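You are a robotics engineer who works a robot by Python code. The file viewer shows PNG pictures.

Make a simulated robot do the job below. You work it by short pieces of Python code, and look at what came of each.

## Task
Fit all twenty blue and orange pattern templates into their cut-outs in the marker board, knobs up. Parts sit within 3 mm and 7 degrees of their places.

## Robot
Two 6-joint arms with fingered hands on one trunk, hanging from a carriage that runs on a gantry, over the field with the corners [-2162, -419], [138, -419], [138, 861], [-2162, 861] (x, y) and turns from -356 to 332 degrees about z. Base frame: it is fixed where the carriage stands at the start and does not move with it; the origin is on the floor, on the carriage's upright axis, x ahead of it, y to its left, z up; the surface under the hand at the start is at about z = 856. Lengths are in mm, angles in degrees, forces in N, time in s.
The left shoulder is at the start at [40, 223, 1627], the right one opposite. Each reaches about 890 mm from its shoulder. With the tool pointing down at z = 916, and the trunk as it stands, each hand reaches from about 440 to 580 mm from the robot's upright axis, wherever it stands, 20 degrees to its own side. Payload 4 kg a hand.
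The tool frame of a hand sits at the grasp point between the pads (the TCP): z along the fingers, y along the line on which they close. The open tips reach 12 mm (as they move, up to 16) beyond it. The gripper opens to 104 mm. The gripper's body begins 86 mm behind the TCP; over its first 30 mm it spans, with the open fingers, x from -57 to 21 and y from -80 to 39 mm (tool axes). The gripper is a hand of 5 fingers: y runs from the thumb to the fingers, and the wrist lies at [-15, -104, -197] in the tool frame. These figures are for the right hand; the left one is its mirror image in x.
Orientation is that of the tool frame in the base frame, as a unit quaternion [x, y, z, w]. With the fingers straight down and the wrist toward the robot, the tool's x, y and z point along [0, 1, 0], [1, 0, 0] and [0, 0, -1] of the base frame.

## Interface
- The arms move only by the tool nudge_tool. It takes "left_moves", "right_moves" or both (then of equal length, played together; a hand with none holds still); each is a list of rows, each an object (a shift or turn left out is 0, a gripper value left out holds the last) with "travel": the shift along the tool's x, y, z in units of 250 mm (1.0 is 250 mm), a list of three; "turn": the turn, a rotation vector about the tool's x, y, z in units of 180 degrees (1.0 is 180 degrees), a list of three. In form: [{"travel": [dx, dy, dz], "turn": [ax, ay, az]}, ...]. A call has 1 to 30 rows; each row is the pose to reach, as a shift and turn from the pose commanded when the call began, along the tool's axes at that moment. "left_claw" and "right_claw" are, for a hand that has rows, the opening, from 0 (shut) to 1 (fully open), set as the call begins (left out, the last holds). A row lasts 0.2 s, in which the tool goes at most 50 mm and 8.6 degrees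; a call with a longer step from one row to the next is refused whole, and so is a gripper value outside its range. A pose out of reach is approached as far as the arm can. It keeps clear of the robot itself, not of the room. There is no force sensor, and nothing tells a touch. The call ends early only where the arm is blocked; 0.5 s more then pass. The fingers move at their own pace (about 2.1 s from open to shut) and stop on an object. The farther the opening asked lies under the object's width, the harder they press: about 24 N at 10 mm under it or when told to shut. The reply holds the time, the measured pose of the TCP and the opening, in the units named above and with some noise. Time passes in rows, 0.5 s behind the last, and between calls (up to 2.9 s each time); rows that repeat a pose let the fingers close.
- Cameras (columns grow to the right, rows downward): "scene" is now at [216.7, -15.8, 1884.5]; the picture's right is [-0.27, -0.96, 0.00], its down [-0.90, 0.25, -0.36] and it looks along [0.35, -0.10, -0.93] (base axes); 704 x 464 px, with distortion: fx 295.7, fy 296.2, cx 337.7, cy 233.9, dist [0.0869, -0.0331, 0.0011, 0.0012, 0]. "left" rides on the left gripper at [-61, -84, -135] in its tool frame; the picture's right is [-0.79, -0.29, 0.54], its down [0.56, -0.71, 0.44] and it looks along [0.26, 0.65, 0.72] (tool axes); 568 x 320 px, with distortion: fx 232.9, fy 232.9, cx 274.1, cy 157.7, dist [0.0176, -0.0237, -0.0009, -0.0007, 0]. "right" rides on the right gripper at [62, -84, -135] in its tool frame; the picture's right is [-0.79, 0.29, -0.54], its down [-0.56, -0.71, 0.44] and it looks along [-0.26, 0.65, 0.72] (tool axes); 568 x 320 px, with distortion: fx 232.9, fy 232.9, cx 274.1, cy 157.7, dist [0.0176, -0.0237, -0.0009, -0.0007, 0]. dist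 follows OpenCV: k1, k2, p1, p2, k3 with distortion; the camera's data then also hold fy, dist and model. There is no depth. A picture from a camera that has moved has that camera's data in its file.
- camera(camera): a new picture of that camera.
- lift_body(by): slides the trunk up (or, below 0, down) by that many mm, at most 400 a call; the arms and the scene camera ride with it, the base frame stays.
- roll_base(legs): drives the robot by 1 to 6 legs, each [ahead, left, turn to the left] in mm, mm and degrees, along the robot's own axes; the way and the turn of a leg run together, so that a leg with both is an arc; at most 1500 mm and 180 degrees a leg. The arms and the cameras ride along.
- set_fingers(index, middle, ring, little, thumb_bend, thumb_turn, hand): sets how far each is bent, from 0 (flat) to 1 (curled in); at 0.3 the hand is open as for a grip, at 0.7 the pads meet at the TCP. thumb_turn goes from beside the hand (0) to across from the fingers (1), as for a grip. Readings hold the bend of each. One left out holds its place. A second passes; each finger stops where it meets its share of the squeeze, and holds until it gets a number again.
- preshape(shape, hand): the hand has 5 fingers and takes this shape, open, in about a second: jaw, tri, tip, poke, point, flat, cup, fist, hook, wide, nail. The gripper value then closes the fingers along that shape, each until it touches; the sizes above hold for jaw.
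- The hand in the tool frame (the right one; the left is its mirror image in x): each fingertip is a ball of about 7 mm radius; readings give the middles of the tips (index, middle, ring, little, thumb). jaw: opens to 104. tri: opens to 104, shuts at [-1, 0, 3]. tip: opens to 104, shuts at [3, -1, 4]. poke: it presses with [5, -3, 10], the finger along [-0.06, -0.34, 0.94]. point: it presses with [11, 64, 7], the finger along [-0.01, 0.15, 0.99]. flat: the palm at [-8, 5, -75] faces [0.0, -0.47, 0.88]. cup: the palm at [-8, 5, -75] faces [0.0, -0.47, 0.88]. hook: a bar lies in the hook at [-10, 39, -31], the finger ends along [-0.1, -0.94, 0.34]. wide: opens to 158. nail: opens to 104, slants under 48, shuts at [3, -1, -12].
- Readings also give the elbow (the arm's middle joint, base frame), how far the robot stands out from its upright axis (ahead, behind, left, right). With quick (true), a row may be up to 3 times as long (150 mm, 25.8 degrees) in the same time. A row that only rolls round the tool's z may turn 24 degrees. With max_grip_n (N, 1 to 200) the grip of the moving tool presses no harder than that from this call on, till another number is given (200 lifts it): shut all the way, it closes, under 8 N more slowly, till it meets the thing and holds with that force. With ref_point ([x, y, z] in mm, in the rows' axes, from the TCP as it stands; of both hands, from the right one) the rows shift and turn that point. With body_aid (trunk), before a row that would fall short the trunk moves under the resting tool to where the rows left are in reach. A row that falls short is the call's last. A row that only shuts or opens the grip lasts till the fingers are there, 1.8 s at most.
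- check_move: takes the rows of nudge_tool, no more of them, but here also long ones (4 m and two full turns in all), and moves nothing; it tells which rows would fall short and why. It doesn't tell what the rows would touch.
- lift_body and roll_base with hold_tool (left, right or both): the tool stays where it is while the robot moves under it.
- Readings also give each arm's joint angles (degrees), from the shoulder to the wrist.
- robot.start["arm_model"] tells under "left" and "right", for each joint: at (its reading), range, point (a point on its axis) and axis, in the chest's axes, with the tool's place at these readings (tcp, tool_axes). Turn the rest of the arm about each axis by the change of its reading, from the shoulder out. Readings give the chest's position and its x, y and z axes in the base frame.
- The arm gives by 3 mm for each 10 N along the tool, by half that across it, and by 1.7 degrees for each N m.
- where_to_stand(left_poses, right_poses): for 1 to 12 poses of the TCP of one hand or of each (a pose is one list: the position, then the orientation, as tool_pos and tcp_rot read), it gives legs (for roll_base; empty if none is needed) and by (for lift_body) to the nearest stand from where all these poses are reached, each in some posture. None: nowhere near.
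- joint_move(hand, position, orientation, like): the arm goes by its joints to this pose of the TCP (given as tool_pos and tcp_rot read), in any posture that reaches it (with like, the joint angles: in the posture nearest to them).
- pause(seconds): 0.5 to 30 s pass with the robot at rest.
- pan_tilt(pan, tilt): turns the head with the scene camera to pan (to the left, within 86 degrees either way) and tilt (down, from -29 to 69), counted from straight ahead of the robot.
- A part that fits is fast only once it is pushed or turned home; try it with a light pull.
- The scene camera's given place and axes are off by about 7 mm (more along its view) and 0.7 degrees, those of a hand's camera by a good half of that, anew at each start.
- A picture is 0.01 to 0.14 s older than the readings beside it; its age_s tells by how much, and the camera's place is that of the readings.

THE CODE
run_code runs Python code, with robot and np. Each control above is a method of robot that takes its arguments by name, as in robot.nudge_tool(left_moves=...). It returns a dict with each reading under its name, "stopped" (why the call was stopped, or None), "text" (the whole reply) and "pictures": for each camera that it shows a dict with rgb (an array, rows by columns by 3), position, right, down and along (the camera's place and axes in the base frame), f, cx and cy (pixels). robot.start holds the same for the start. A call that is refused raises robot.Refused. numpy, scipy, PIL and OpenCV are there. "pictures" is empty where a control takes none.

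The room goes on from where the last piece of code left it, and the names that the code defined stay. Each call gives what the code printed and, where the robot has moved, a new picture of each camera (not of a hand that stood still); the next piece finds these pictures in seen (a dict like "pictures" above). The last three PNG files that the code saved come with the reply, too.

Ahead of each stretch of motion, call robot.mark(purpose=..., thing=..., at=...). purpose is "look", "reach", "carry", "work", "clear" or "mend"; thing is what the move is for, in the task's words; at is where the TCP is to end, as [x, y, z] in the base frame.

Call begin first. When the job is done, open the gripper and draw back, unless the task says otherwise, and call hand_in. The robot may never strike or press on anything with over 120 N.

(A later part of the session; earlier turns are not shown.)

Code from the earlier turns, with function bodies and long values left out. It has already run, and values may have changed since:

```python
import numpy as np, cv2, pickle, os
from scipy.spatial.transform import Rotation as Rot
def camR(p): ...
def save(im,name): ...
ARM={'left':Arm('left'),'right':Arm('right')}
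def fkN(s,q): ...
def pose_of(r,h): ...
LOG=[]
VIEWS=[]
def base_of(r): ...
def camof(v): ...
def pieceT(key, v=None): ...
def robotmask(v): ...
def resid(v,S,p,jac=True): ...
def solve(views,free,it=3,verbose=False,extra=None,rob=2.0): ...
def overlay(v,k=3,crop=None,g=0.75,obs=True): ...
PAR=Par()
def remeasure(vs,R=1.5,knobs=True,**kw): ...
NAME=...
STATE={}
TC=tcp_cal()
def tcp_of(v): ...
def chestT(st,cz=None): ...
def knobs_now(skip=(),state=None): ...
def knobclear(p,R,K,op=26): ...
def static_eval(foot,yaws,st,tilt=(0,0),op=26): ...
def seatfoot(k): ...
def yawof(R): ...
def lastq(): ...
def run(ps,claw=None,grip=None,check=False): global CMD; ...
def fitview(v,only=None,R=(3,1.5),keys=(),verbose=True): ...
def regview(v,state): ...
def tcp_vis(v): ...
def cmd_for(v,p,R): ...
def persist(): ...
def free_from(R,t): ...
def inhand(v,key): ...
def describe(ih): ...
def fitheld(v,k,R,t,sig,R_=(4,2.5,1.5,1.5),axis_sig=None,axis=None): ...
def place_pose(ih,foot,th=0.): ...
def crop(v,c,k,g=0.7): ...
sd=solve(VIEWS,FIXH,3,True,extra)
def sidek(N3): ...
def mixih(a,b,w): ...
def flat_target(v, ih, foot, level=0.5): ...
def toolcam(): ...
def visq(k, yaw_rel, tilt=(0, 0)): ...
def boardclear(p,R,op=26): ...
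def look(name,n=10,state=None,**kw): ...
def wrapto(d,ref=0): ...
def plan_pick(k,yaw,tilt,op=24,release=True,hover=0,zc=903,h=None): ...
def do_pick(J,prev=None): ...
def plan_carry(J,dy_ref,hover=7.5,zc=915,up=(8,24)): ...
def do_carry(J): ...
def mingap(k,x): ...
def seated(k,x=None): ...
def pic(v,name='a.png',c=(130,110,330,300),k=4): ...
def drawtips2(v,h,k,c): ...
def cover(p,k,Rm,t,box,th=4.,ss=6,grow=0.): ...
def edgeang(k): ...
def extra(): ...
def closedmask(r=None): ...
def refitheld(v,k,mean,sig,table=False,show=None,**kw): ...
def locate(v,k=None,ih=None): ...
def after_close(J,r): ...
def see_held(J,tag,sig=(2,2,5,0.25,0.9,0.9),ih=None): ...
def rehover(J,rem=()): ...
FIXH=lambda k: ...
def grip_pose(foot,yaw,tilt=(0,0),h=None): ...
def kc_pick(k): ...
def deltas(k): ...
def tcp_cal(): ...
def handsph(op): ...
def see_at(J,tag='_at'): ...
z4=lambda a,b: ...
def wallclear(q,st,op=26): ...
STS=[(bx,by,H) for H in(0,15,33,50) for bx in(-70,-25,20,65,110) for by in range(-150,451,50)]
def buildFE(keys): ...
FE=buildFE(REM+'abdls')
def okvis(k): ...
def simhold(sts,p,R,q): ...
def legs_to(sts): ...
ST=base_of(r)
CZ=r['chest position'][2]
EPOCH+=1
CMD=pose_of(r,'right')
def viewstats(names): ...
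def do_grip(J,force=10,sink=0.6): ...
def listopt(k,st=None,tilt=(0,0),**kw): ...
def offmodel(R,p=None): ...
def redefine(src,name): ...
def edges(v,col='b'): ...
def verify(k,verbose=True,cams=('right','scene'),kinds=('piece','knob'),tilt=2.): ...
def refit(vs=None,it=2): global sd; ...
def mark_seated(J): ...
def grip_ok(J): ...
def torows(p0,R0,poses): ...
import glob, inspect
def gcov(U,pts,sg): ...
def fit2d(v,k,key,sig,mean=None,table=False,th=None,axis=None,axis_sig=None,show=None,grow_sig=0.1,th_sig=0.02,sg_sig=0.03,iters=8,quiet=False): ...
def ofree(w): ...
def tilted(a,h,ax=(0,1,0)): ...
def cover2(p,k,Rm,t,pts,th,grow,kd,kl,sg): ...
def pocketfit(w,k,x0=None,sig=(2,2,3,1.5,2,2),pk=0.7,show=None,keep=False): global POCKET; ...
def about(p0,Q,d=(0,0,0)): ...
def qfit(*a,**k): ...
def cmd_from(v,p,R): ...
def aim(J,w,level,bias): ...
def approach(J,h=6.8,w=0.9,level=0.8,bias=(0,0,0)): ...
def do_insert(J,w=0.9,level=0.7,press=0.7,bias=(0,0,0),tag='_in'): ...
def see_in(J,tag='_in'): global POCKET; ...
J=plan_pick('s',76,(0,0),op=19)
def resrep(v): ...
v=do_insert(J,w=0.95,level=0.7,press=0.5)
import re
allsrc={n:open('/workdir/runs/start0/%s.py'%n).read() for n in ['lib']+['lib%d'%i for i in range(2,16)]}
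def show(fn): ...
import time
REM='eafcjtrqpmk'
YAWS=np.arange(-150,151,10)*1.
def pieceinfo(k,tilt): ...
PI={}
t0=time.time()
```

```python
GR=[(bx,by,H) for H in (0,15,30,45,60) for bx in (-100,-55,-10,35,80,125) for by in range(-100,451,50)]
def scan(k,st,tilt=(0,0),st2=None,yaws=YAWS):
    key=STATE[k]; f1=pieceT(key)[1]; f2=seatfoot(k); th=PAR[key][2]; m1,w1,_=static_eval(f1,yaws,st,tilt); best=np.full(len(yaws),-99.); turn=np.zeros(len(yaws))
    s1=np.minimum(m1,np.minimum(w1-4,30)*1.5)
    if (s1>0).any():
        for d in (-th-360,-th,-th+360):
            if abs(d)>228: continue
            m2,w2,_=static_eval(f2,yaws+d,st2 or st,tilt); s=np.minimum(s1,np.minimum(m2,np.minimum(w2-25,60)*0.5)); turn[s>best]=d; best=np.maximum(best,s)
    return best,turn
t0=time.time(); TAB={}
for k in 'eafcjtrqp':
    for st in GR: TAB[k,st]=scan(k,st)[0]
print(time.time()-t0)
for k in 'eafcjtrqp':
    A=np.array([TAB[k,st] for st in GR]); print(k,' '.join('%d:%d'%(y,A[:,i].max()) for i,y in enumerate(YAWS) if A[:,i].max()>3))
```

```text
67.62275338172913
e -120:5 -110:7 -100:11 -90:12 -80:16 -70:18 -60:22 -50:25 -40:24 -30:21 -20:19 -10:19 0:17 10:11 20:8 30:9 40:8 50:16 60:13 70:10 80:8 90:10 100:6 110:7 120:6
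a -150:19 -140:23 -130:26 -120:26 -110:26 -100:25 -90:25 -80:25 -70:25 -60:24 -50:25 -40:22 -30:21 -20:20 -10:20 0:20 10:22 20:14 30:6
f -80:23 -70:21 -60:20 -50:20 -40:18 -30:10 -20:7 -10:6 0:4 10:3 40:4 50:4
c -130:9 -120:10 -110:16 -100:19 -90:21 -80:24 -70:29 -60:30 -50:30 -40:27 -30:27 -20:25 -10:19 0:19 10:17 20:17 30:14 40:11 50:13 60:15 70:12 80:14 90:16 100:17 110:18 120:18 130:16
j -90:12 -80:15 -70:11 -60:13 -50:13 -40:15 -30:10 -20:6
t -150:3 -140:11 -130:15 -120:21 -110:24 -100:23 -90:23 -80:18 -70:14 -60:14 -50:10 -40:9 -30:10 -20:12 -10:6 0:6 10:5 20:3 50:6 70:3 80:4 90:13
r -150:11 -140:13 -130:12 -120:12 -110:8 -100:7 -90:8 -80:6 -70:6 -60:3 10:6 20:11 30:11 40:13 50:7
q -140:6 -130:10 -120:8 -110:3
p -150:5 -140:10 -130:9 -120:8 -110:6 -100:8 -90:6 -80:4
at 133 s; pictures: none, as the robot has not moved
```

```python
OKY={k:np.ones(len(YAWS),bool) for k in REM}
OKY['r']=((YAWS>=-130)&(YAWS<=-70))|((YAWS>=40)&(YAWS<=70))
OKY['t']=((YAWS>=-70)&(YAWS<=-50))|((YAWS>=0)&(YAWS<=20))
OKY['a']=(YAWS>=-130)&(YAWS<=-30)
KS='eafcjtrqp'
S=np.array([[np.where(OKY[k],TAB[k,st],-99).max() for k in KS] for st in GR]); Yb=np.array([[YAWS[np.where(OKY[k],TAB[k,st],-99).argmax()] for k in KS] for st in GR])
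def line(i): return str(GR[i])+' '+' '.join('%s%d@%d'%(k,S[i,j],Yb[i,j]) for j,k in enumerate(KS) if S[i,j]>3)
for j,k in enumerate(KS):
    print('==',k)
    for i in np.argsort(-S[:,j]-0.3*(S>8).sum(1))[:5]: print('  ',line(i))
print()
for i in np.argsort(-np.clip(S,0,12).sum(1))[:12]: print(line(i))
```

```text
== e
   (-100, 0, 60) e25@-50 a18@-90 f3@-40 c18@0 p5@-100
   (-100, 50, 60) e24@-40 a15@-90 c18@-20
   (-55, 100, 60) e22@-60 a7@-90 f5@-70 c18@-60
   (-55, 150, 45) e20@-40 a22@-100 c21@-20
   (-55, 50, 60) e20@-60 a13@-90 f15@-60 c18@-40
== a
   (80, 300, 0) a26@-110 r10@-130
   (125, 400, 15) a26@-130 c5@-10
   (125, 300, 0) a26@-110 r6@-130
   (125, 350, 0) a26@-120
   (80, 250, 15) e8@0 a25@-100 c9@80
== f
   (35, 150, 45) e8@-100 a16@-100 f23@-80 c10@-100
   (-10, 100, 45) e9@-10 a21@-90 f21@-70 c12@0
   (-10, 50, 45) a21@-80 f20@-50 c7@10 j5@-80
   (35, 100, 45) a21@-90 f19@-80 c6@10 j3@-70
   (35, 50, 45) a21@-80 f18@-80 c3@20
== c
   (-55, 250, 45) a13@-120 c30@-60
   (-100, 200, 45) a16@-120 c27@-30 q4@-120
   (-10, 300, 45) c27@-70
   (-10, 250, 45) a12@-110 c27@-70
   (-55, 200, 45) a16@-110 c26@-40
== j
   (-100, -50, 60) e19@-20 a18@-80 c11@20 j15@-40 p6@-100
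   (-10, 0, 60) a15@-80 f9@-80 c18@-40 j15@-80
   (-55, 0, 60) e15@-60 a16@-80 f10@-50 c18@-20 j13@-60
   (-55, -50, 60) e10@-70 a16@-80 f9@-40 c19@0 j13@-60
   (35, 50, 60) a7@-90 c14@-70 j11@-80
== t
   (-100, 100, 15) t14@-70
   (-55, 100, 15) a18@-60 t13@-60
   (35, 200, 0) a17@-60 t12@-70
   (-55, 150, 15) a23@-90 t12@-70 r8@-130
   (80, 200, 0) a22@-40 t12@-70
== r
   (-10, 50, 15) a10@-30 r13@40
   (-100, 200, 15) r12@-130
   (35, 300, 0) a7@-100 r12@-130
   (-100, 150, 15) t9@-70 r11@-130
   (-10, 300, 0) r10@-130
== q
   (-55, 300, 30) c19@-30 q10@-130
   (-55, 250, 30) a19@-120 c15@-10 q9@-130
   (-55, 350, 30) c14@-40 q6@-140 p3@-120
   (-100, 250, 45) c26@-50 q6@-130
   (-10, 350, 15) c8@0 q5@-140
== p
   (-100, 400, 15) p10@-140
   (-55, 400, 15) p9@-130
   (-100, 150, 45) a21@-110 c25@-20 q3@-110 p8@-100
   (-100, 300, 30) c11@-30 q3@-120 p8@-120
   (-10, 450, 15) p8@-130

(-55, 0, 60) e15@-60 a16@-80 f10@-50 c18@-20 j13@-60
(-55, -50, 60) e10@-70 a16@-80 f9@-40 c19@0 j13@-60
(-100, -50, 60) e19@-20 a18@-80 c11@20 j15@-40 p6@-100
(-55, 50, 45) e9@0 a21@-80 f12@-40 c14@10 j7@-40
(-55, 0, 45) e16@50 a21@-70 f5@-30 c13@30 j6@-20
(-55, 50, 60) e20@-60 a13@-90 f15@-60 c18@-40
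(-10, 150, 45) e15@-30 a19@-100 f13@-70 c16@-10
(-55, 100, 45) e16@-20 a21@-90 f10@-50 c18@0
(-55, -100, 60) e9@10 a18@-70 f5@-20 c12@30 j7@-40
(-10, 100, 45) e9@-10 a21@-90 f21@-70 c12@0
(-10, 0, 60) a15@-80 f9@-80 c18@-40 j15@-80
(-100, 0, 60) e25@-50 a18@-90 f3@-40 c18@0 p5@-100
at 133 s; pictures: none, as the robot has not moved
```

```python
def sweep(st2,q=None,op=19):
    q=lastq() if q is None else q; s0=np.array(ST,float); s1=np.array(st2,float); out=[]
    for t in np.linspace(0,1,7):
        st=s0+(s1-s0)*t; c,C=chestT(st); p,R,pts,_=fkN(ARM['right'],np.atleast_2d(q)); out.append((round(float(wallclear(q,st,op)[0])),(C@p[0]+c).round().astype(int).tolist()))
    return out
B=(-55,10,60)
print(ST,sweep(B),legs_to([B]))
for k in 'efcja':
    s,turn=scan(k,B); print(k,[(int(y),int(x)) for y,x in zip(YAWS,s) if x>3])
print(LOG[-1]['left_tool_pos'],LOG[-1]['left_elbow'] if 'left_elbow' in LOG[-1] else [k for k in LOG[-1]])
```

```text
[ 66.1        138.4         14.80888604] [(150, [398, -451, 874]), (144, [452, -423, 874]), (151, [499, -387, 874]), (124, [538, -342, 874]), (107, [568, -290, 874]), (101, [588, -232, 874]), (96, [597, -170, 874])] [[-178.79139732008414, -29.186801255161647, 45.19111395638872]]
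e [(-80, 9), (-70, 14), (-60, 17), (-50, 16), (-40, 15), (-30, 12), (-20, 11), (-10, 9)]
f [(-60, 12), (-50, 11), (-40, 4)]
c [(-40, 9), (-30, 20), (-20, 17), (-10, 14), (0, 12), (10, 10)]
j [(-60, 9), (-50, 10), (-40, 7)]
a [(-100, 7), (-90, 15), (-80, 14)]
[403.8, 536.2, 992.7] [12.1, 394.2, 1147.2]
at 133 s; pictures: none, as the robot has not moved
```

```python
src='''
def release(J,op=19,z=905):
    p,R=CMD; rows=[(p+[0,0,1.5],R),(p+[0,0,10],R),(p+[0,0,24],R),(np.r_[p[:2],max(z,p[2]+30)],R)]
    robot.mark(purpose='clear',thing=NAME[J['k']]+' template',at=[float(x) for x in rows[-1][0].round()]); return run(rows,claw=op/104.)
def goto(st,purpose,k,at,hold=None):
    global ST,CZ,EPOCH,CMD
    robot.mark(purpose=purpose,thing=NAME[k]+' template',at=[float(x) for x in np.round(at)])
    kw={'hold_tool':'right'} if hold else {}
    r=robot.roll_base(legs=legs_to([st]),**kw); LOG.append(r); ST=base_of(r); CZ=r['chest position'][2]; EPOCH+=1; CMD=pose_of(r,'right')
    print('stopped',r['stopped'],'stand',np.round(ST,1),'cz',CZ,'hand',CMD[0].round(1),'yaw %.1f'%yawof(CMD[1]),'t',r['t']); return r
'''
open('/workdir/runs/start0/lib15.py','a').write(src); exec(src)
release(J)
r=goto((-55,3,60),'reach','e',pieceT(STATE['e'])[1]+[0,0,14])
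print(r['text'][:600])
```

```text
stopped None stand [-59.    3.6  59.5] cz 1489.9 hand [ 591.7 -182.8  903.3] yaw -57.6 t 136.4
t: 136.4
left_tool_pos: [-96.3, 523.5, 993.0]
left_tcp_rot: [0.263, 0.965, 0.0, 0.0]
left_opening: 103.8
left_shape: jaw
left_bend: [0.3, 0.3, 0.3, 0.3, 0.3, 0.98]
left_fingertips: [[-11.7, 57.9, 2.6], [10.0, 58.9, 4.1], [31.1, 59.2, 0.0], [55.0, 55.1, -18.0], [0.3, -59.7, 2.2]]
left_joint angles: [-9.3, 6.2, 0.0, 112.6, 4.7, -66.1, 2.6]
left_elbow: [-274.3, 150.6, 1146.5]
right_tool_pos: [591.7, -182.8, 903.3]
right_tcp_rot: [0.96, 0.279, -0.002, 0.004]
right_opening: 19.7
right_shape: tri
right_bend: [0.63, 0.63, 0.95, 0.96, 0.63, 1.0]
right_fingertips: [[7.7, 17.8, 4.2], [-9.9, 16.9, 3.9],
at 136 s; pictures: scene, right, left
```

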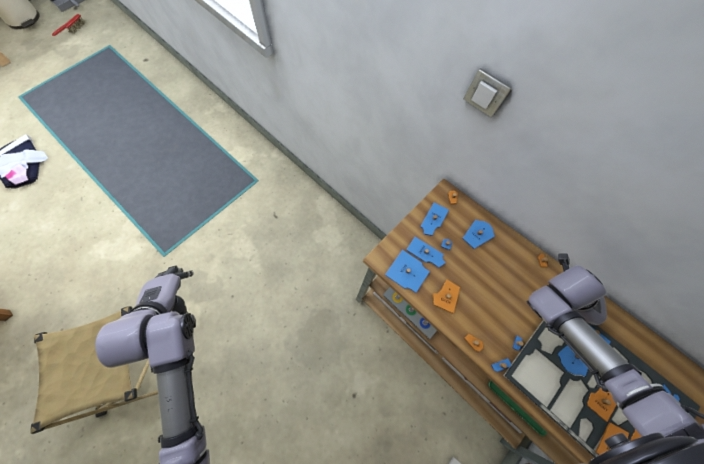

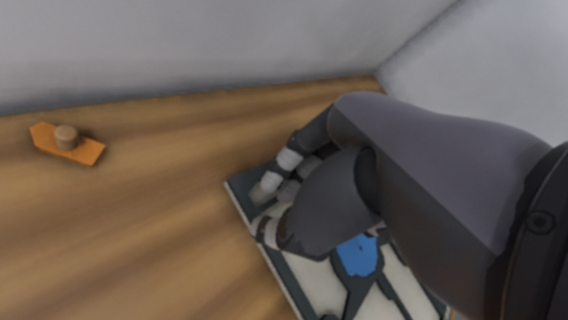

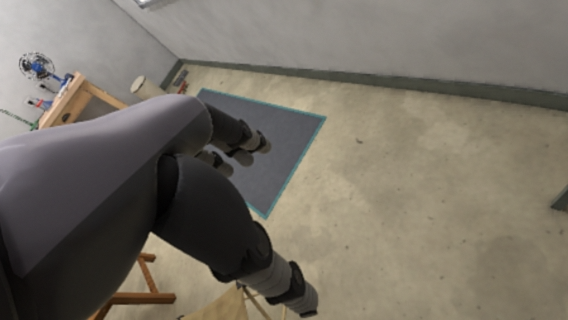

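```python
def register(name,wide=(6,4,2.5,1.5)):
    v=look(name); v['mask']=closedmask()|robotmask(v); vk=('view',v['name'],'right'); PAR.prior[vk]=(np.zeros(6),np.array([0.003]*3+[3.]*3))
    for R_ in wide: remeasure([v],R_,knobs=R_<2); s=solve([v],lambda kk:kk==vk,3,rob=6. if R_>2 else 2.)
    r_=np.concatenate([resid(v,S,camof(v),False) for S in v['obs']]); t,R=tcp_vis(v)
    print(len(r_),'mad %.2f'%(1.48*np.median(np.abs(r_))),'corr',PAR[vk].round(4),'sd',s[vk].round(4),'vis-cmd',(t-CMD[0]).round(2),np.degrees(Rot.from_matrix(R@CMD[1].T).as_rotvec()).round(2)); return v
v=register('B0'); save(overlay(v,3,(0,0,480,320)),'a.png')
print(offmodel(CMD[1]))
for y in (-60,-50): J2=plan_pick('e',y,(0,0),op=22,release=False)
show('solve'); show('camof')
```

```text
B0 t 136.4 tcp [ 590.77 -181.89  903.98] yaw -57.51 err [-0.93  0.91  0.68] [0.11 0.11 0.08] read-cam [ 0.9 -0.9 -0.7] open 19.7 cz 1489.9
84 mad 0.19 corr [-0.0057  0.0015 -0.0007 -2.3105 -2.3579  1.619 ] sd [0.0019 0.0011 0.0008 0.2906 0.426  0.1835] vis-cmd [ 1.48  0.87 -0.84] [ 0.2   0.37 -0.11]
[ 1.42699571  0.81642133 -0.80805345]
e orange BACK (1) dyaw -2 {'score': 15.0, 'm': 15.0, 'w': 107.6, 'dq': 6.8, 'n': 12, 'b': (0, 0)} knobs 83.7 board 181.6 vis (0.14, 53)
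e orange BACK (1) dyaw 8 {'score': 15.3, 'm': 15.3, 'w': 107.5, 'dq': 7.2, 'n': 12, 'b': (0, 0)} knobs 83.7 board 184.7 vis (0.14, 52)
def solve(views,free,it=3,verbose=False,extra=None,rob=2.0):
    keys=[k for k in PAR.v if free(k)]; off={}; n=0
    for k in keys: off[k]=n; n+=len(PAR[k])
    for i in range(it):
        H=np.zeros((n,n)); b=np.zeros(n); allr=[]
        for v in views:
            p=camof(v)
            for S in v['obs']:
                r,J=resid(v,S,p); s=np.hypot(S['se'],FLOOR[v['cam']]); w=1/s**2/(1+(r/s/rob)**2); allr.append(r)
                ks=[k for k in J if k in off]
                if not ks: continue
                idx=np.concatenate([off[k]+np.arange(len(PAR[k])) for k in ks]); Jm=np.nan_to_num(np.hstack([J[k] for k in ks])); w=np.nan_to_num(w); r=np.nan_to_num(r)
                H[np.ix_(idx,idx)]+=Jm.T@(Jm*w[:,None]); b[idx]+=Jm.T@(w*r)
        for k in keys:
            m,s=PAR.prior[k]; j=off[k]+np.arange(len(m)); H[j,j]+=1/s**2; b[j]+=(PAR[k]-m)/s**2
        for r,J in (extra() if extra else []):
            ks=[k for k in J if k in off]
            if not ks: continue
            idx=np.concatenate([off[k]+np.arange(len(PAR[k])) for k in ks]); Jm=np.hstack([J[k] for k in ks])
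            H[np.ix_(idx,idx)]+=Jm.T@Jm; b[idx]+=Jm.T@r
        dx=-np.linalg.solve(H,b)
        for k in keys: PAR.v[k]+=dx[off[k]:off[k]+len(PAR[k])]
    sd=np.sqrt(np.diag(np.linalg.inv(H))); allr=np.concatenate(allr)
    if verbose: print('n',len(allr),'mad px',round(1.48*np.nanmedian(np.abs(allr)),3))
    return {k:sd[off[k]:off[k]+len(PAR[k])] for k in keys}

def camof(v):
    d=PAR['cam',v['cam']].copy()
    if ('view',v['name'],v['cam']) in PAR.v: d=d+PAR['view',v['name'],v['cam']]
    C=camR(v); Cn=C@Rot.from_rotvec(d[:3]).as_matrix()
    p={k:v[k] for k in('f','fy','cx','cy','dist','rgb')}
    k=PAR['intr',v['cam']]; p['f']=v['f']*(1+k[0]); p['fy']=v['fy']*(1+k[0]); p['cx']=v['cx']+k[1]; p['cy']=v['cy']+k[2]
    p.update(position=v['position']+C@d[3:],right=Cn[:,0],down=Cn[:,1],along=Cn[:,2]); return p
at 136 s; pictures: a.png
```

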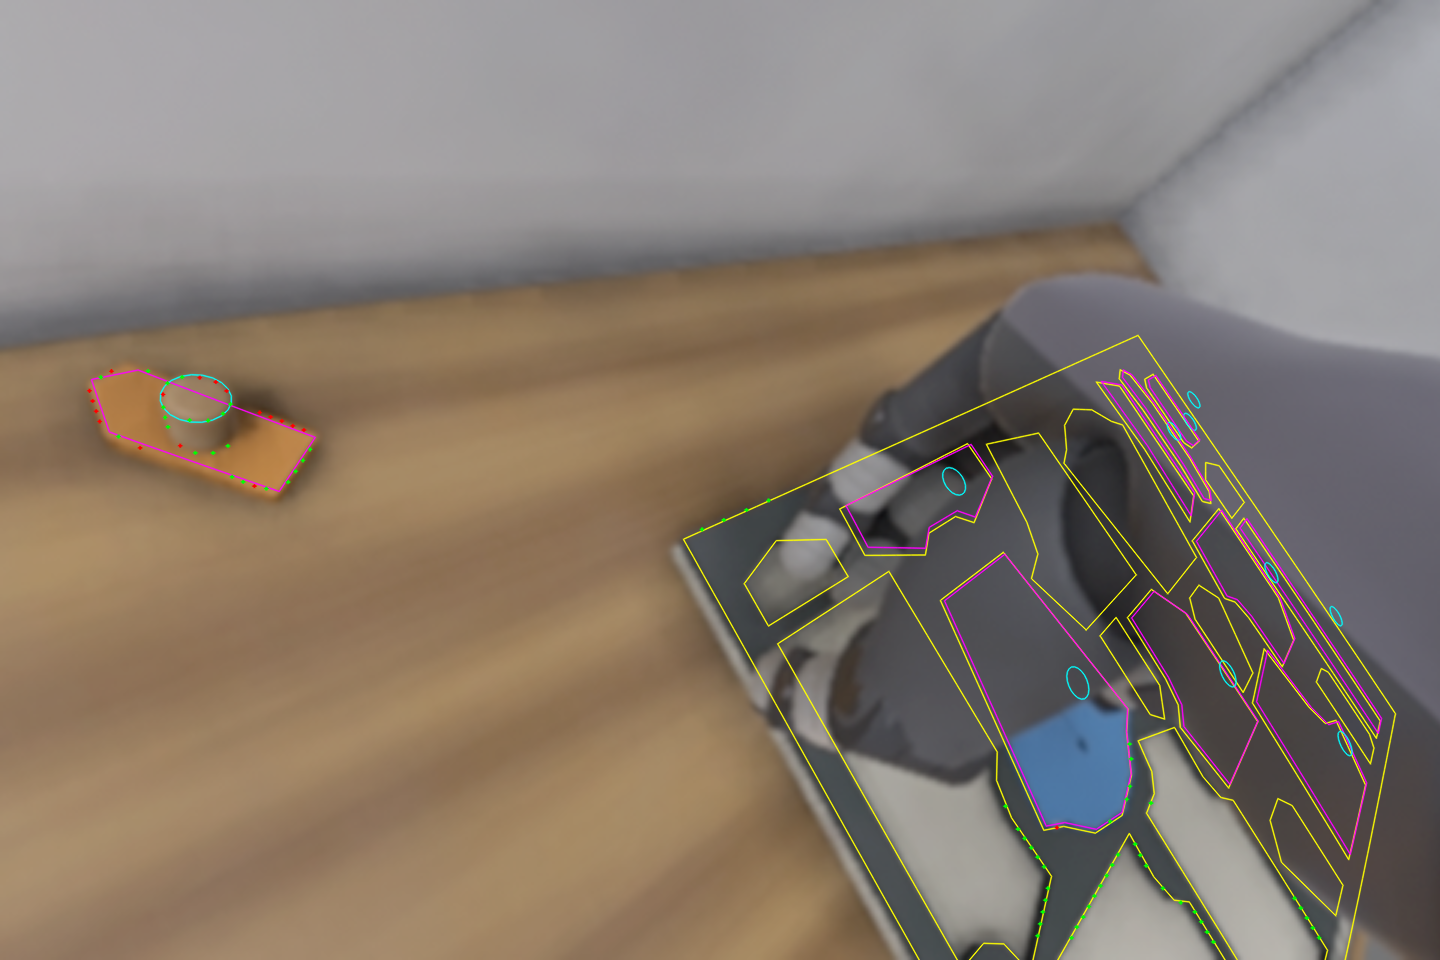

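```python
PAR.prior['view','B0','right']=(np.zeros(6),np.array([0.0009]*3+[2.]*3)); refit([v],2); print((tcp_vis(v)[0]-CMD[0]).round(2),PAR[STATE['k']].round(2))
J=plan_pick('e',-56,(0,0),op=21,release=False)
v=do_pick(J)
save(overlay(v,3,(0,0,400,320)),'a.png')
```

```text
[ 1.09  1.28 -0.59] [699.7  -94.64 224.99]
e orange BACK (1) dyaw 2 {'score': 15.9, 'm': 15.9, 'w': 107.7, 'dq': 7.0, 'n': 12, 'b': (0, 0)} knobs 84.1 board 183.1 vis (0.14, 52)
e_at t 139.1 tcp [406.95  43.39 868.46] yaw -56.06 err [-1.77  0.08  2.4 ] [ 0.2  -0.07 -0.06] read-cam [0.8 1.1 0.5] open 21.3 cz 1490.0
(300, 0.17) template moved by [-0.03  0.05 -0.  ] hand off by (tool) [-0.01 -2.56 -1.03] vis-cmd [-0.91  3.3   0.18]
at 139 s; pictures: scene, right, a.png
```

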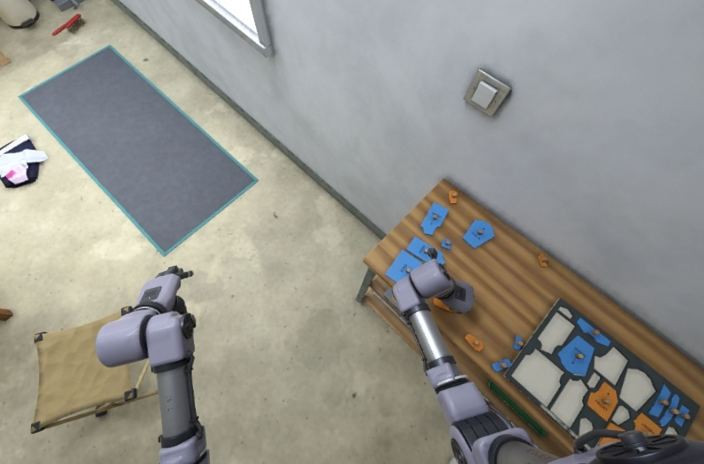

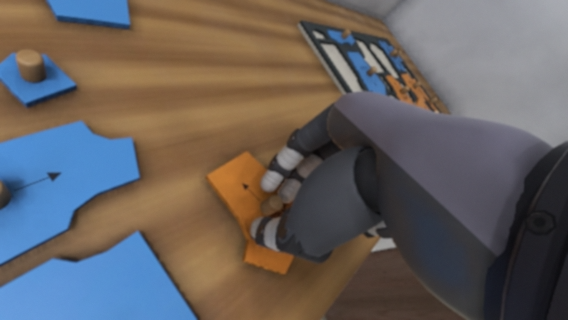

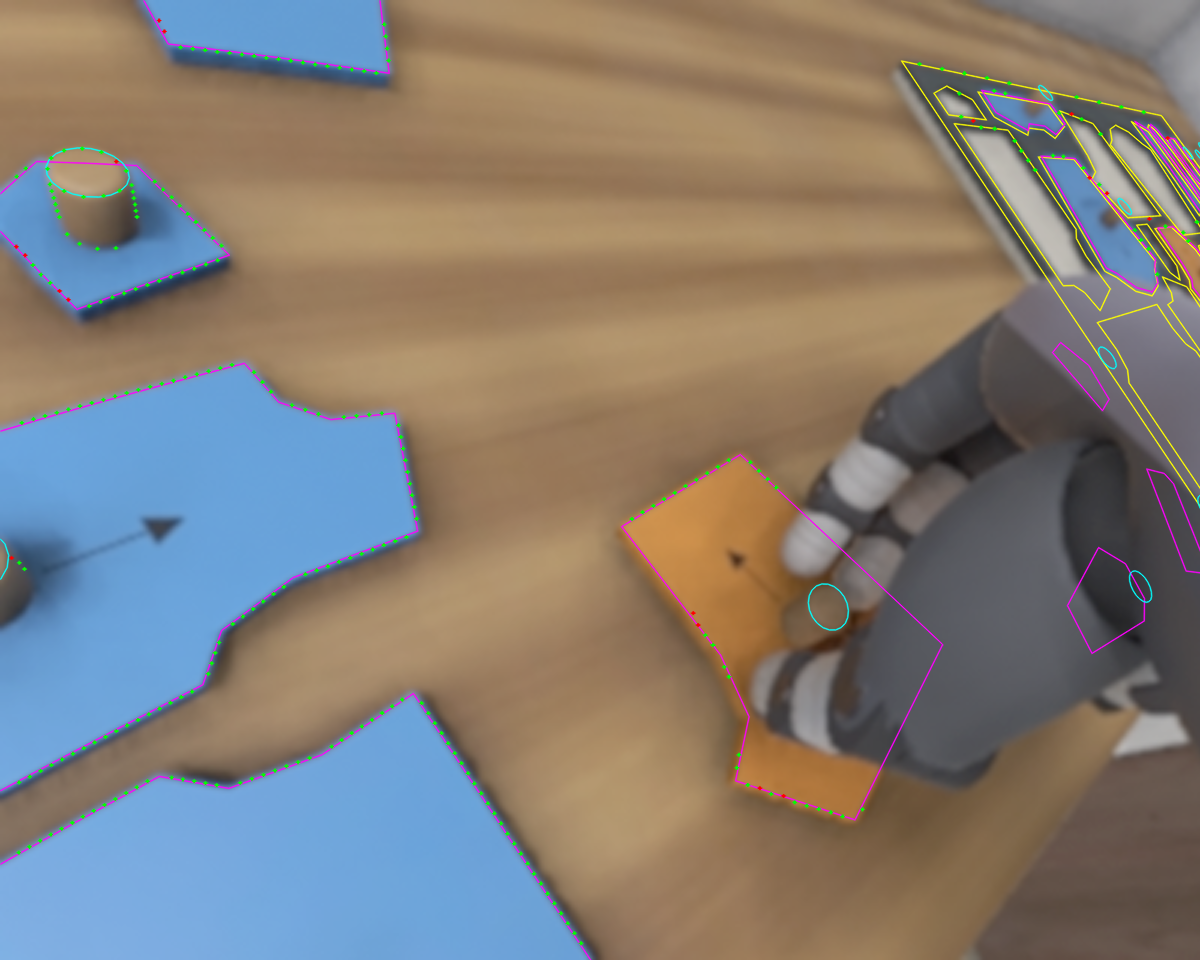

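```python
v=do_grip(J); grip_ok(J); plan_carry(J,-20,hover=8.5)
save(overlay(v,3,(0,0,400,320)),'a.png')
```

```text
tips [[5.4, 10.0, 4.1], [-9.6, 12.7, 3.3], [-0.4, -7.8, 2.9]] open 5.0
e_grip t 140.4 tcp [410.3   42.48 868.19] yaw -56.03 err [0.13 1.29 3.76] [ 0.41 -0.16 -0.03] read-cam [ 1.  -1.2  0.7] open 5.0 cz 1489.9
located (264, 0.1)
held e [410.32  40.37  19.   850.88   0.55   0.68] sd [0.04 0.08 0.13 0.1  0.27 0.17] n 50 rms 0.70 | scene n 267 mad 0.10 
   foot [-3.13  3.17 15.35] axis@tips [-3.01  3.32] tilt(x,y) [0.64 0.71] spin 15.03
fit2d e [410.28  40.57  19.36 850.97  -0.11   0.32] grow,kd,kl,th,sg [0.29 0.29 0.75 4.69 1.48] sd [0.05 0.14 0.17 0.17 0.36 0.26] px 2171 rms 1.97 
   foot [-3.06  2.99 15.26] axis@tips [-2.91  2.98] tilt(x,y) [ 0.71 -0.04] spin 14.67
   shift on closing [ 2.77 -2.75] spin -0.4 vis-cmd [0.91 3.49 1.83]
e dyaw -19.4 to yaw -75 {'score': 8.8, 'm': 8.8, 'w': 105.9, 'dq': 8.2, 'n': 16, 'b': (0, 0)} knobs at seat 49.2
at 140 s; pictures: scene, right, b.png, a.png
```

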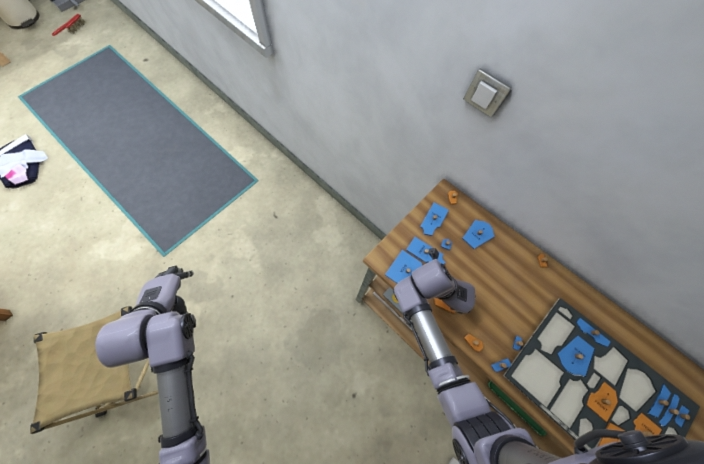

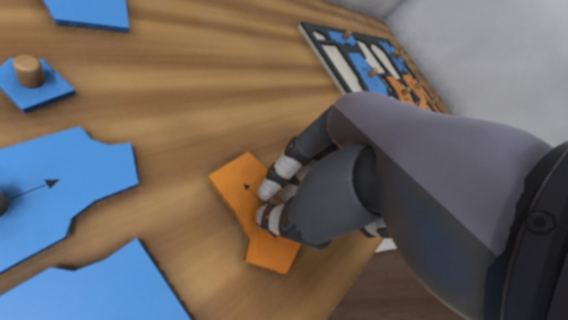

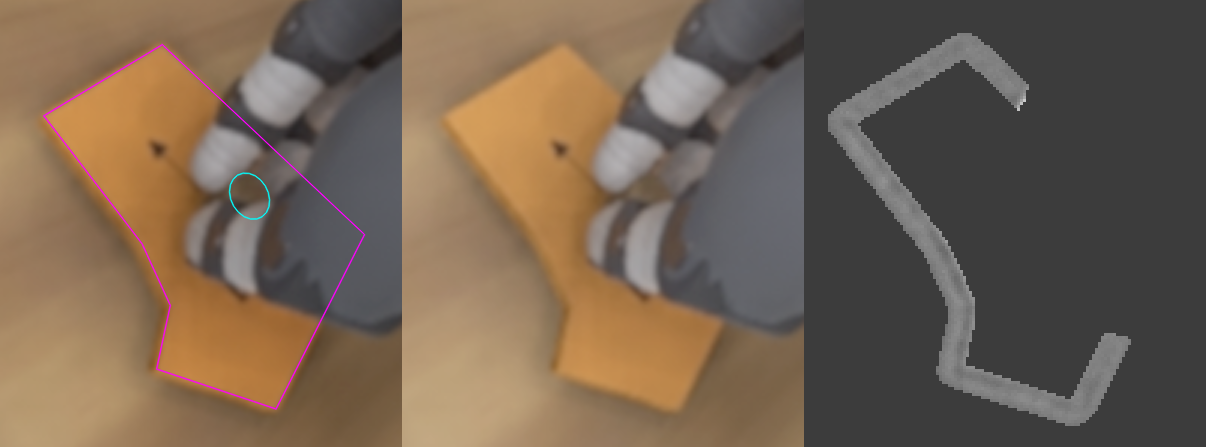

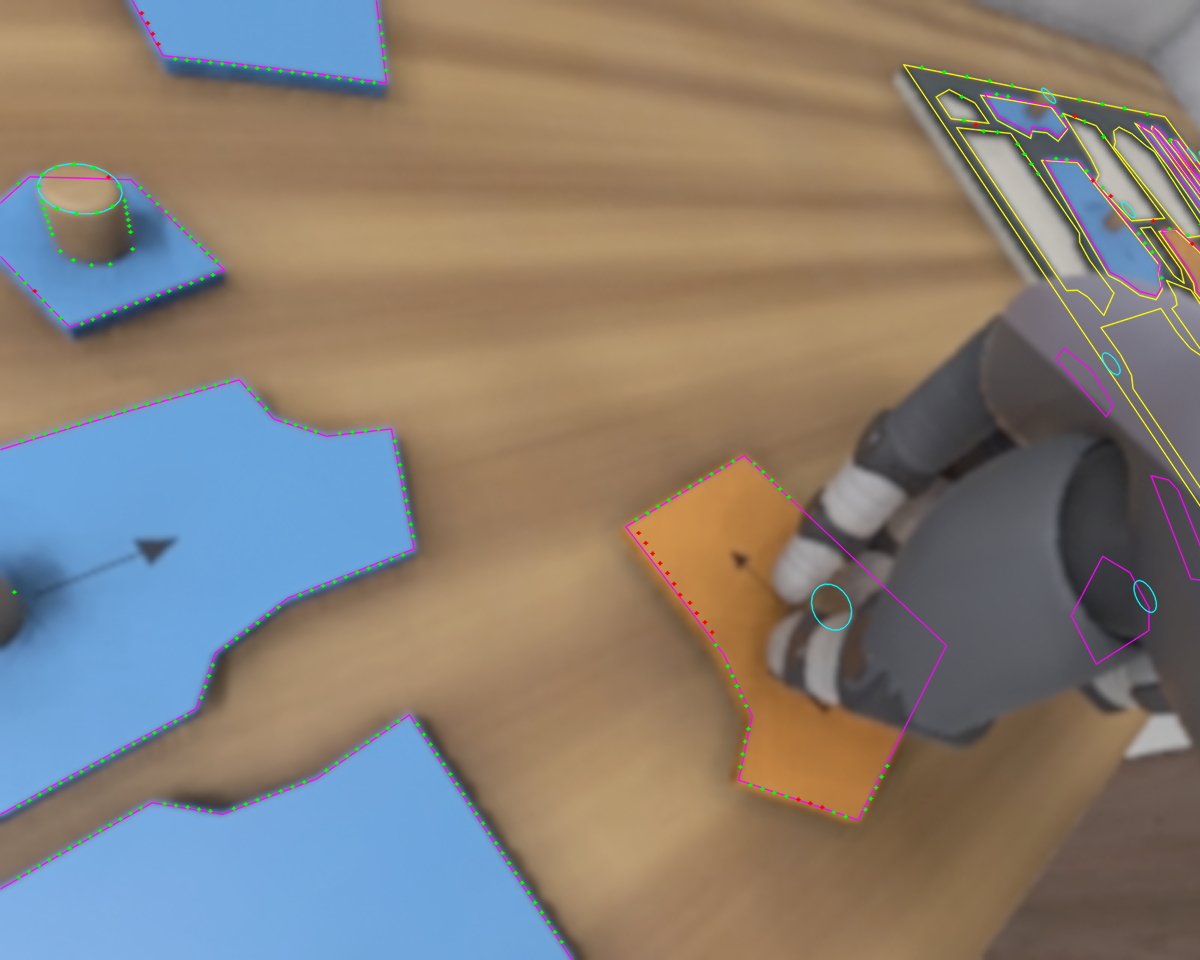

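```python
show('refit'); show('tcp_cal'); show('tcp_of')
print(PAR['cam','right'],PAR.prior['cam','right'],PAR['intr','right'],TC[0])
print({k:PAR[k].round(2) for k in PAR.v if isinstance(k,str)})
for w in VIEWS:
    if w['cam']=='right' and ('view',w['name'],'right') in PAR.v:
        print(w['name'],(tcp_vis(w)[0]-tcp_of(w)[0]).round(1),np.degrees(camR(w)@PAR['view',w['name'],'right'][:3]).round(2),end=' | ')
```

```text
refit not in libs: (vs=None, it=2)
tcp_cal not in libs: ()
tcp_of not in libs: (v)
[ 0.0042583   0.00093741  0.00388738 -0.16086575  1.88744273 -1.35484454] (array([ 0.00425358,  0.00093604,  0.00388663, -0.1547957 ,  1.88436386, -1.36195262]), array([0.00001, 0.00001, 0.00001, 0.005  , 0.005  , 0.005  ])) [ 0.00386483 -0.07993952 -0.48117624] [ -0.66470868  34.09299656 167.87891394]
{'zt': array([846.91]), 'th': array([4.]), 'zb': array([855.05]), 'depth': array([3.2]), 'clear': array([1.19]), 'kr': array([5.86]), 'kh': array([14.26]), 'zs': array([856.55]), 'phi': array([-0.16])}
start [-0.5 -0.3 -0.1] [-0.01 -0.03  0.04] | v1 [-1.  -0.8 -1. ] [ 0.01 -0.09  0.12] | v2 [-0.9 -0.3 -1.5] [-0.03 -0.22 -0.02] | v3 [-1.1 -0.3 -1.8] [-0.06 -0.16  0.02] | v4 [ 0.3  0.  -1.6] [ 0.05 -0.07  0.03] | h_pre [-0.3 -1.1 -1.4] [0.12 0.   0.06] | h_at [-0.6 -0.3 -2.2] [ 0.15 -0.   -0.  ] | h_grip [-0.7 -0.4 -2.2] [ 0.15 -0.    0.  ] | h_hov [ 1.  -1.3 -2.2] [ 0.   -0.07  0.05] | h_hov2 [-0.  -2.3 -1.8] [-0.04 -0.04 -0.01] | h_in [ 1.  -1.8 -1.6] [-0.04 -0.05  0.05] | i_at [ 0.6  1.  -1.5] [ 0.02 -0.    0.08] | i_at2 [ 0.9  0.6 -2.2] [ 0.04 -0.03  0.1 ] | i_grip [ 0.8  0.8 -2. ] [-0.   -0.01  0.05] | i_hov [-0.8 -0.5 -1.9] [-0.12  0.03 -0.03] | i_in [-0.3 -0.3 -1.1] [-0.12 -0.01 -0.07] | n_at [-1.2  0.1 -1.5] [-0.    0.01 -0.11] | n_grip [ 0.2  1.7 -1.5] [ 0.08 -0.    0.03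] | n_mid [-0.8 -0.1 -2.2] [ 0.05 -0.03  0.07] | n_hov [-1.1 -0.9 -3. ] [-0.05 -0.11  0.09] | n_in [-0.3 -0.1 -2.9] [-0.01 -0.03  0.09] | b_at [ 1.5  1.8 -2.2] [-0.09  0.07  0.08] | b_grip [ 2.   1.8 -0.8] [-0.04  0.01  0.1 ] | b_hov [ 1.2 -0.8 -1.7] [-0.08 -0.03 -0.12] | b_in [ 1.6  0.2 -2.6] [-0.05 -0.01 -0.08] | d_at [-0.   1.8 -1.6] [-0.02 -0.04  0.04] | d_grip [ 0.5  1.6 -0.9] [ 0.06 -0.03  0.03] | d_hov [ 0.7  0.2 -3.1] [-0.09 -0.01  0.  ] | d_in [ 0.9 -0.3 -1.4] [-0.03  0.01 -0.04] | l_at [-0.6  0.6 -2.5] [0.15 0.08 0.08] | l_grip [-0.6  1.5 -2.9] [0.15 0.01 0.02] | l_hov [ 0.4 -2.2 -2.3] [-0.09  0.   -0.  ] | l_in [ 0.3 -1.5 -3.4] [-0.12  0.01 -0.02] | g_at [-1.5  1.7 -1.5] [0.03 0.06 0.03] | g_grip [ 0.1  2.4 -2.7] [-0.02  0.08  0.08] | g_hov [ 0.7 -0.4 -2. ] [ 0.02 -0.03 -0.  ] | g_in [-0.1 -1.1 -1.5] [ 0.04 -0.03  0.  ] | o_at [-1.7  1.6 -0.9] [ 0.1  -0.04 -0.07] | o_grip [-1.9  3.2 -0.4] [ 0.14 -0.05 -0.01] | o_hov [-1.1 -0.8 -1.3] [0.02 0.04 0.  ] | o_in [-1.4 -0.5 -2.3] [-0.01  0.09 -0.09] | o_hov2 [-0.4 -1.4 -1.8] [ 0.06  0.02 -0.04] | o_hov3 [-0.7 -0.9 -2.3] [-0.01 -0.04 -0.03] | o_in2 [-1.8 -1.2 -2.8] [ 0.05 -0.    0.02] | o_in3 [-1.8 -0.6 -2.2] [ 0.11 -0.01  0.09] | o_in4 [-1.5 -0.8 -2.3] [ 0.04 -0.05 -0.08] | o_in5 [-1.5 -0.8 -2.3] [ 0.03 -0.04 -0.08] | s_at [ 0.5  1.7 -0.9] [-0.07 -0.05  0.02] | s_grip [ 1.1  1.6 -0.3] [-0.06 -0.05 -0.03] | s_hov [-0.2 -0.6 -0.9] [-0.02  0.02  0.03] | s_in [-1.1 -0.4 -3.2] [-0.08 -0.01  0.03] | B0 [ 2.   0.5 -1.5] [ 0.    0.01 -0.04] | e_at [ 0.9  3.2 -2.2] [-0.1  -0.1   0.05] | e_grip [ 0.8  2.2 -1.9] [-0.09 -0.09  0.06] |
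at 140 s; pictures: none, as the robot has not moved
```

```python
c=refit.__code__
import linecache
print([k for k in PAR.v if not FIXH(k) and k[0] not in('free',)],[(k,PAR[k].round(3),PAR.prior[k]) for k in PAR.v if k[0]=='bias'],PAR.prior['zs'],PAR.prior['zb'],PAR.prior['zt'],PAR.prior['clear'])
s=re.search(r'^def resid\(.*?(?=^\S)',allsrc['lib5']+'\nX',re.S|re.M).group(0)
s=s.replace("bk=('bias',v['cam'],S['kind']);","bk=('bias',v['cam'],'seated' if S['kind']=='piece' and S['key'][0]=='seat' else S['kind']);")
s+='''
def extra2(): return list(extra())+[((PAR['zs']-PAR['zb']-1.7)/0.4,{'zs':np.array([[1/0.4]]),'zb':np.array([[-1/0.4]])})]
def refit(vs=None,it=2):
    global sd
    if vs: remeasure(vs,1.5)
    for w in VIEWS: w['obs']=[S for S in w['obs'] if S.get('key',('',))[0]!='free']
    sd=solve(VIEWS,lambda k:k=='zs' or FIXH(k),it,False,extra2)
'''
for cam in ('right','left','scene'):
    if ('bias',cam,'piece') in PAR.v: PAR.add(('bias',cam,'seated'),PAR['bias',cam,'piece'].copy(),[0.2])
PAR.prior['zs']=(PAR['zs'].copy(),np.array([20.]))
open('/workdir/runs/start0/lib15.py','a').write(s); exec(s)
vg=J['vg']; kg=('free','e',vg['name']); c0=camof(vg); Rm,f=pieceT(kg); rel0=(camR(c0).T@(f-c0['position']),camR(c0).T@Rm)
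y0=(seatfoot('o')[1]-pieceT(STATE['c'])[1][1])
for i in range(4):
    refit(None,1); print({k:PAR[k].round(2)[0] for k in('zt','zb','zs','clear','kr','kh')},PAR['bias','right','seated'].round(2),PAR['bias','right','piece'].round(2),'scale',round((seatfoot('o')[1]-pieceT(STATE['c'])[1][1])/y0,5),PAR['intr','right'].round(4))
D=np.array([tcp_vis(w)[0]-tcp_of(w)[0] for w in VIEWS if w['cam']=='right' and ('view',w['name'],'right') in PAR.v]); print(D.mean(0).round(2),D.std(0).round(2))
```

```text
['th', 'depth', 'zs'] [(('bias', 'right', 'pocket'), array([0.232]), (array([0.]), array([0.1]))), (('bias', 'right', 'piece'), array([0.421]), (array([0.]), array([0.1]))), (('bias', 'right', 'knob'), array([-0.169]), (array([0.]), array([0.1]))), (('bias', 'left', 'pocket'), array([0.]), (array([0.]), array([0.1]))), (('bias', 'left', 'piece'), array([0.05]), (array([0.]), array([0.1]))), (('bias', 'left', 'knob'), array([-0.233]), (array([0.]), array([0.1]))), (('bias', 'scene', 'pocket'), array([0.027]), (array([0.]), array([0.1]))), (('bias', 'scene', 'piece'), array([0.054]), (array([0.]), array([0.1]))), (('bias', 'scene', 'knob'), array([0.]), (array([0.]), array([0.1])))] (array([860.64474615]), array([0.4])) (array([863.]), array([6.])) (array([853.02367281]), array([5.])) (array([1.2]), array([1.]))
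{'zt': np.float64(850.23), 'zb': np.float64(858.68), 'zs': np.float64(860.45), 'clear': np.float64(1.2), 'kr': np.float64(5.81), 'kh': np.float64(14.16)} [0.55] [0.42] scale 0.99358 [ 0.0015 -0.4898 -0.3501]
{'zt': np.float64(850.26), 'zb': np.float64(858.75), 'zs': np.float64(860.56), 'clear': np.float64(1.2), 'kr': np.float64(5.81), 'kh': np.float64(14.16)} [0.57] [0.42] scale 0.99355 [ 0.0014 -0.5321 -0.3508]
{'zt': np.float64(850.27), 'zb': np.float64(858.76), 'zs': np.float64(860.58), 'clear': np.float64(1.2), 'kr': np.float64(5.81), 'kh': np.float64(14.17)} [0.57] [0.42] scale 0.99354 [ 0.0013 -0.5406 -0.3513]
{'zt': np.float64(850.27), 'zb': np.float64(858.76), 'zs': np.float64(860.58), 'clear': np.float64(1.2), 'kr': np.float64(5.81), 'kh': np.float64(14.17)} [0.57] [0.42] scale 0.99354 [ 0.0013 -0.543  -0.351 ]
[-0.16 -0.05 -0.01] [0.76 0.7  0.64]
at 140 s; pictures: none, as the robot has not moved
```

```python
c0=camof(vg); x=free_from(camR(c0)@rel0[1],c0['position']+camR(c0)@rel0[0]*0.9935); print(x.round(2),PAR['zt']+4)
x[3]=PAR['zt'][0]+4; x[4:]=0
key=refitheld(vg,'e',x,[3,3,8,0.2,0.7,0.7],True,'b.png'); J['ih0']=inhand(vg,key)
plan_carry(J,-20,hover=8.5)
print(offmodel(CMD[1]))
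v=do_carry(J); rehover(J)
save(overlay(v,3,(0,0,400,320)),'a.png')
```

```text
[410.91  38.43  19.37 853.81  -0.1    0.35] [854.2698439]
fit2d e [410.75  38.42  19.36 854.34  -0.07   0.31] grow,kd,kl,th,sg [0.34 0.28 0.76 4.69 1.48] sd [0.05 0.14 0.17 0.18 0.36 0.26] px 2165 rms 1.98 
   foot [-2.77  2.32 13.73] axis@tips [-2.66  2.32] tilt(x,y) [ 0.67 -0.04] spin 14.69
e dyaw -19.4 to yaw -75 {'score': 8.8, 'm': 8.8, 'w': 105.8, 'dq': 8.2, 'n': 16, 'b': (0, 0)} knobs at seat 48.6
[0.6126516  0.50598717 2.66943564]
tips [[5.6, 8.3, 4.2], [-10.2, 13.1, 4.2], [-0.5, -7.1, 2.6]]
e_hov t 144.3 tcp [ 563.94 -364.49  882.59] yaw -75.47 err [-0.5  -1.54  0.35] [ 0.13  0.24 -0.11] read-cam [1.2 1.4 0. ] open 3.2 cz 1489.9
located (271, 0.16)
fit2d e [ 560.65 -368.46    3.18  869.      1.69    1.42] grow,kd,kl,th,sg [0.29 0.18 0.9  4.7  1.56] sd [0.07 0.15 0.16 0.2  0.31 0.3 ] px 2121 rms 1.31 
   foot [-3.69  2.91 13.53] axis@tips [-3.57  3.21] tilt(x,y) [0.72 1.82] spin 11.51
   was foot [-2.77  2.32 13.73] axis@tips [-2.66  2.32] tilt(x,y) [ 0.67 -0.04] spin 14.69
   off seat: xy [-1.43 -2.47] spin 3.18 height 8.45 tilt [1.7 1.4] | vis-cmd [-0.91 -1.8   0.29]
   off seat: xy [-1.43 -2.47] spin 3.18 height 8.46 tilt [1.7 1.4] mad 0.13 zs-zb [1.79024871]
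at 144 s; pictures: scene, right, b.png, a.png
```

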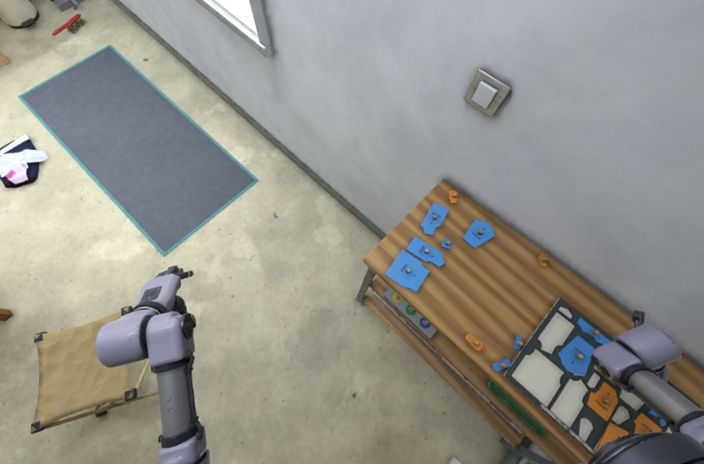

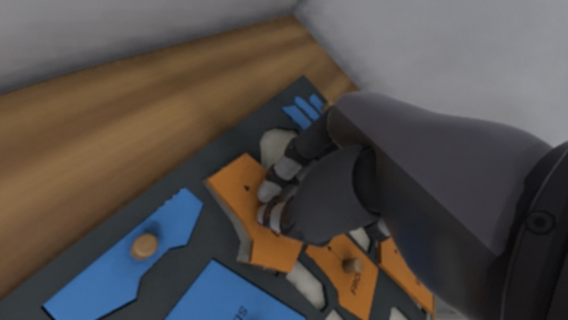

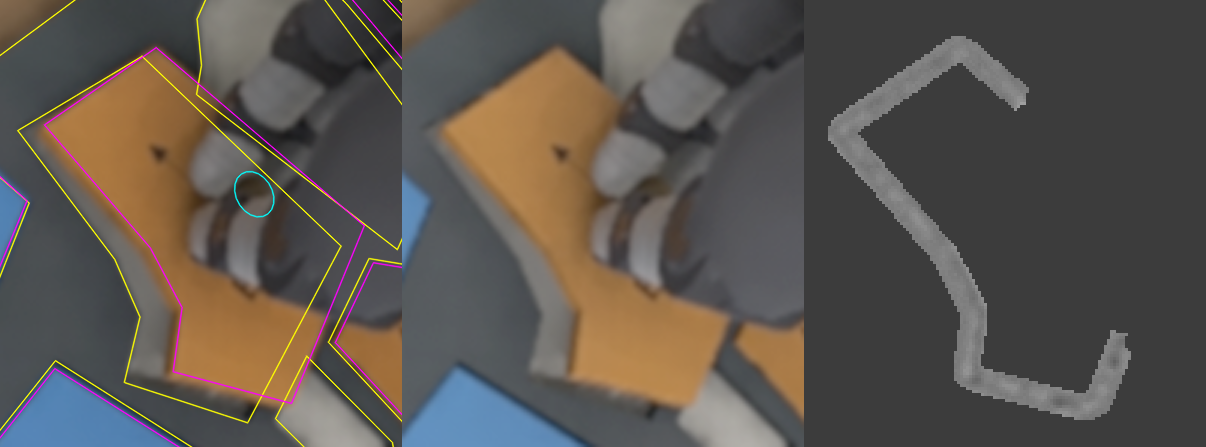

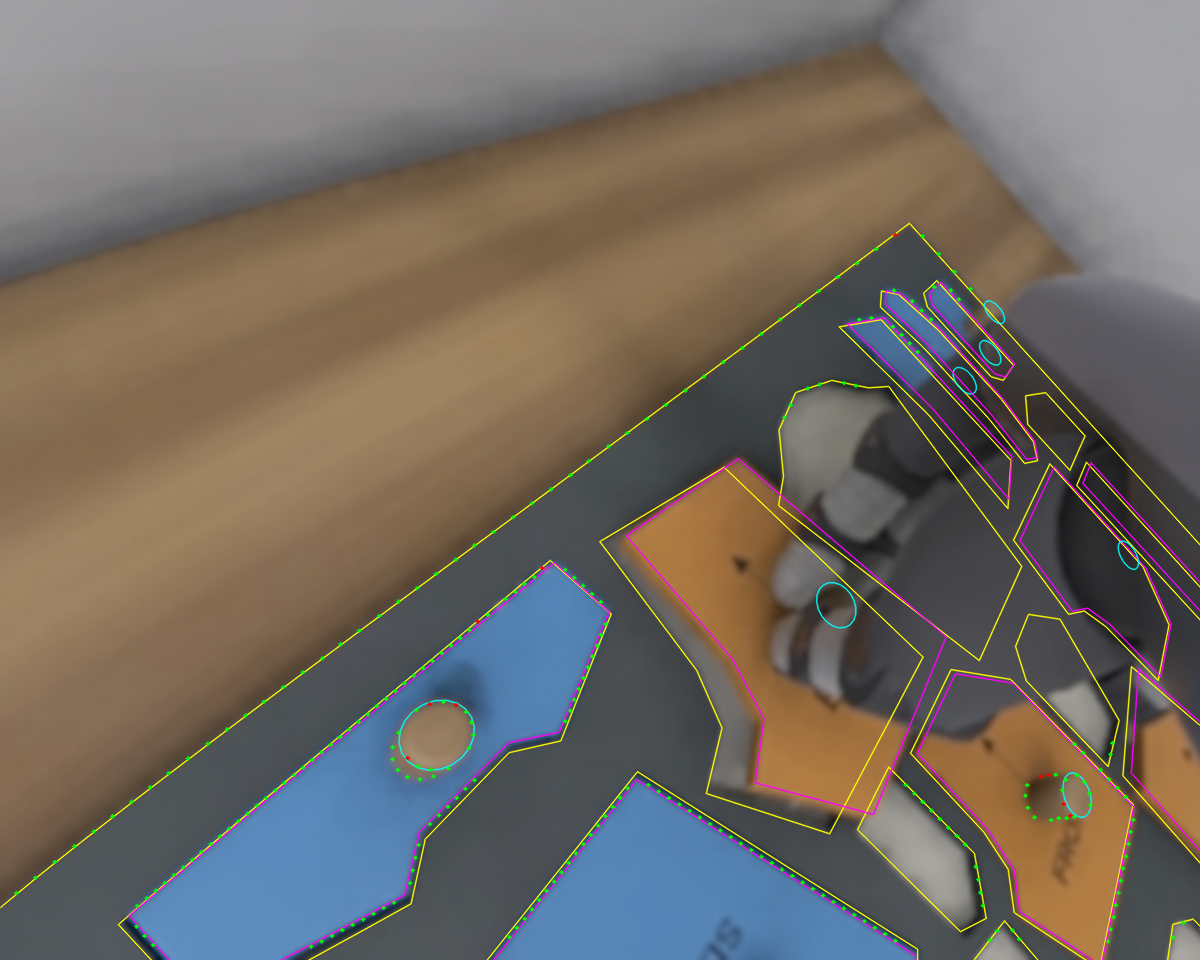

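```python
v=approach(J,h=7.0,w=1.0,level=0.85)
save(overlay(v,3,(0,0,400,320)),'a.png')
```

```text
correction [ 1.37  2.66 -8.5 ] [-1.48 -1.16 -3.18]
tips [[5.6, 8.3, 4.2], [-9.7, 11.6, 3.5], [0.0, -7.9, 3.5]]
e_hov2 t 144.9 tcp [ 563.96 -360.72  881.33] yaw -78.35 err [-1.85 -0.44  0.59] [ 0.2  -0.13  0.21] read-cam [ 1.2 -0.2  0.2] open 3.5 cz 1489.9
located (285, 0.15)
fit2d e [ 562.   -364.37    0.03  867.91    0.67   -0.47] grow,kd,kl,th,sg [0.32 0.26 0.8  4.7  1.56] sd [0.07 0.15 0.16 0.2  0.3  0.3 ] px 2153 rms 1.46 
   foot [-3.52  1.97 13.58] axis@tips [-3.47  2.32] tilt(x,y) [0.34 2.12] spin 11.69
   was foot [-2.77  2.32 13.73] axis@tips [-2.66  2.32] tilt(x,y) [ 0.67 -0.04] spin 14.69
   off seat: xy [-0.07  1.61] spin 0.03 height 7.39 tilt [ 0.7 -0.5] | vis-cmd [-1.06 -1.12  0.76]
   off seat: xy [-0.06  1.61] spin 0.04 height 7.40 tilt [ 0.7 -0.5] mad 0.13 zs-zb [1.76603787]
at 145 s; pictures: scene, right, b.png, a.png
```

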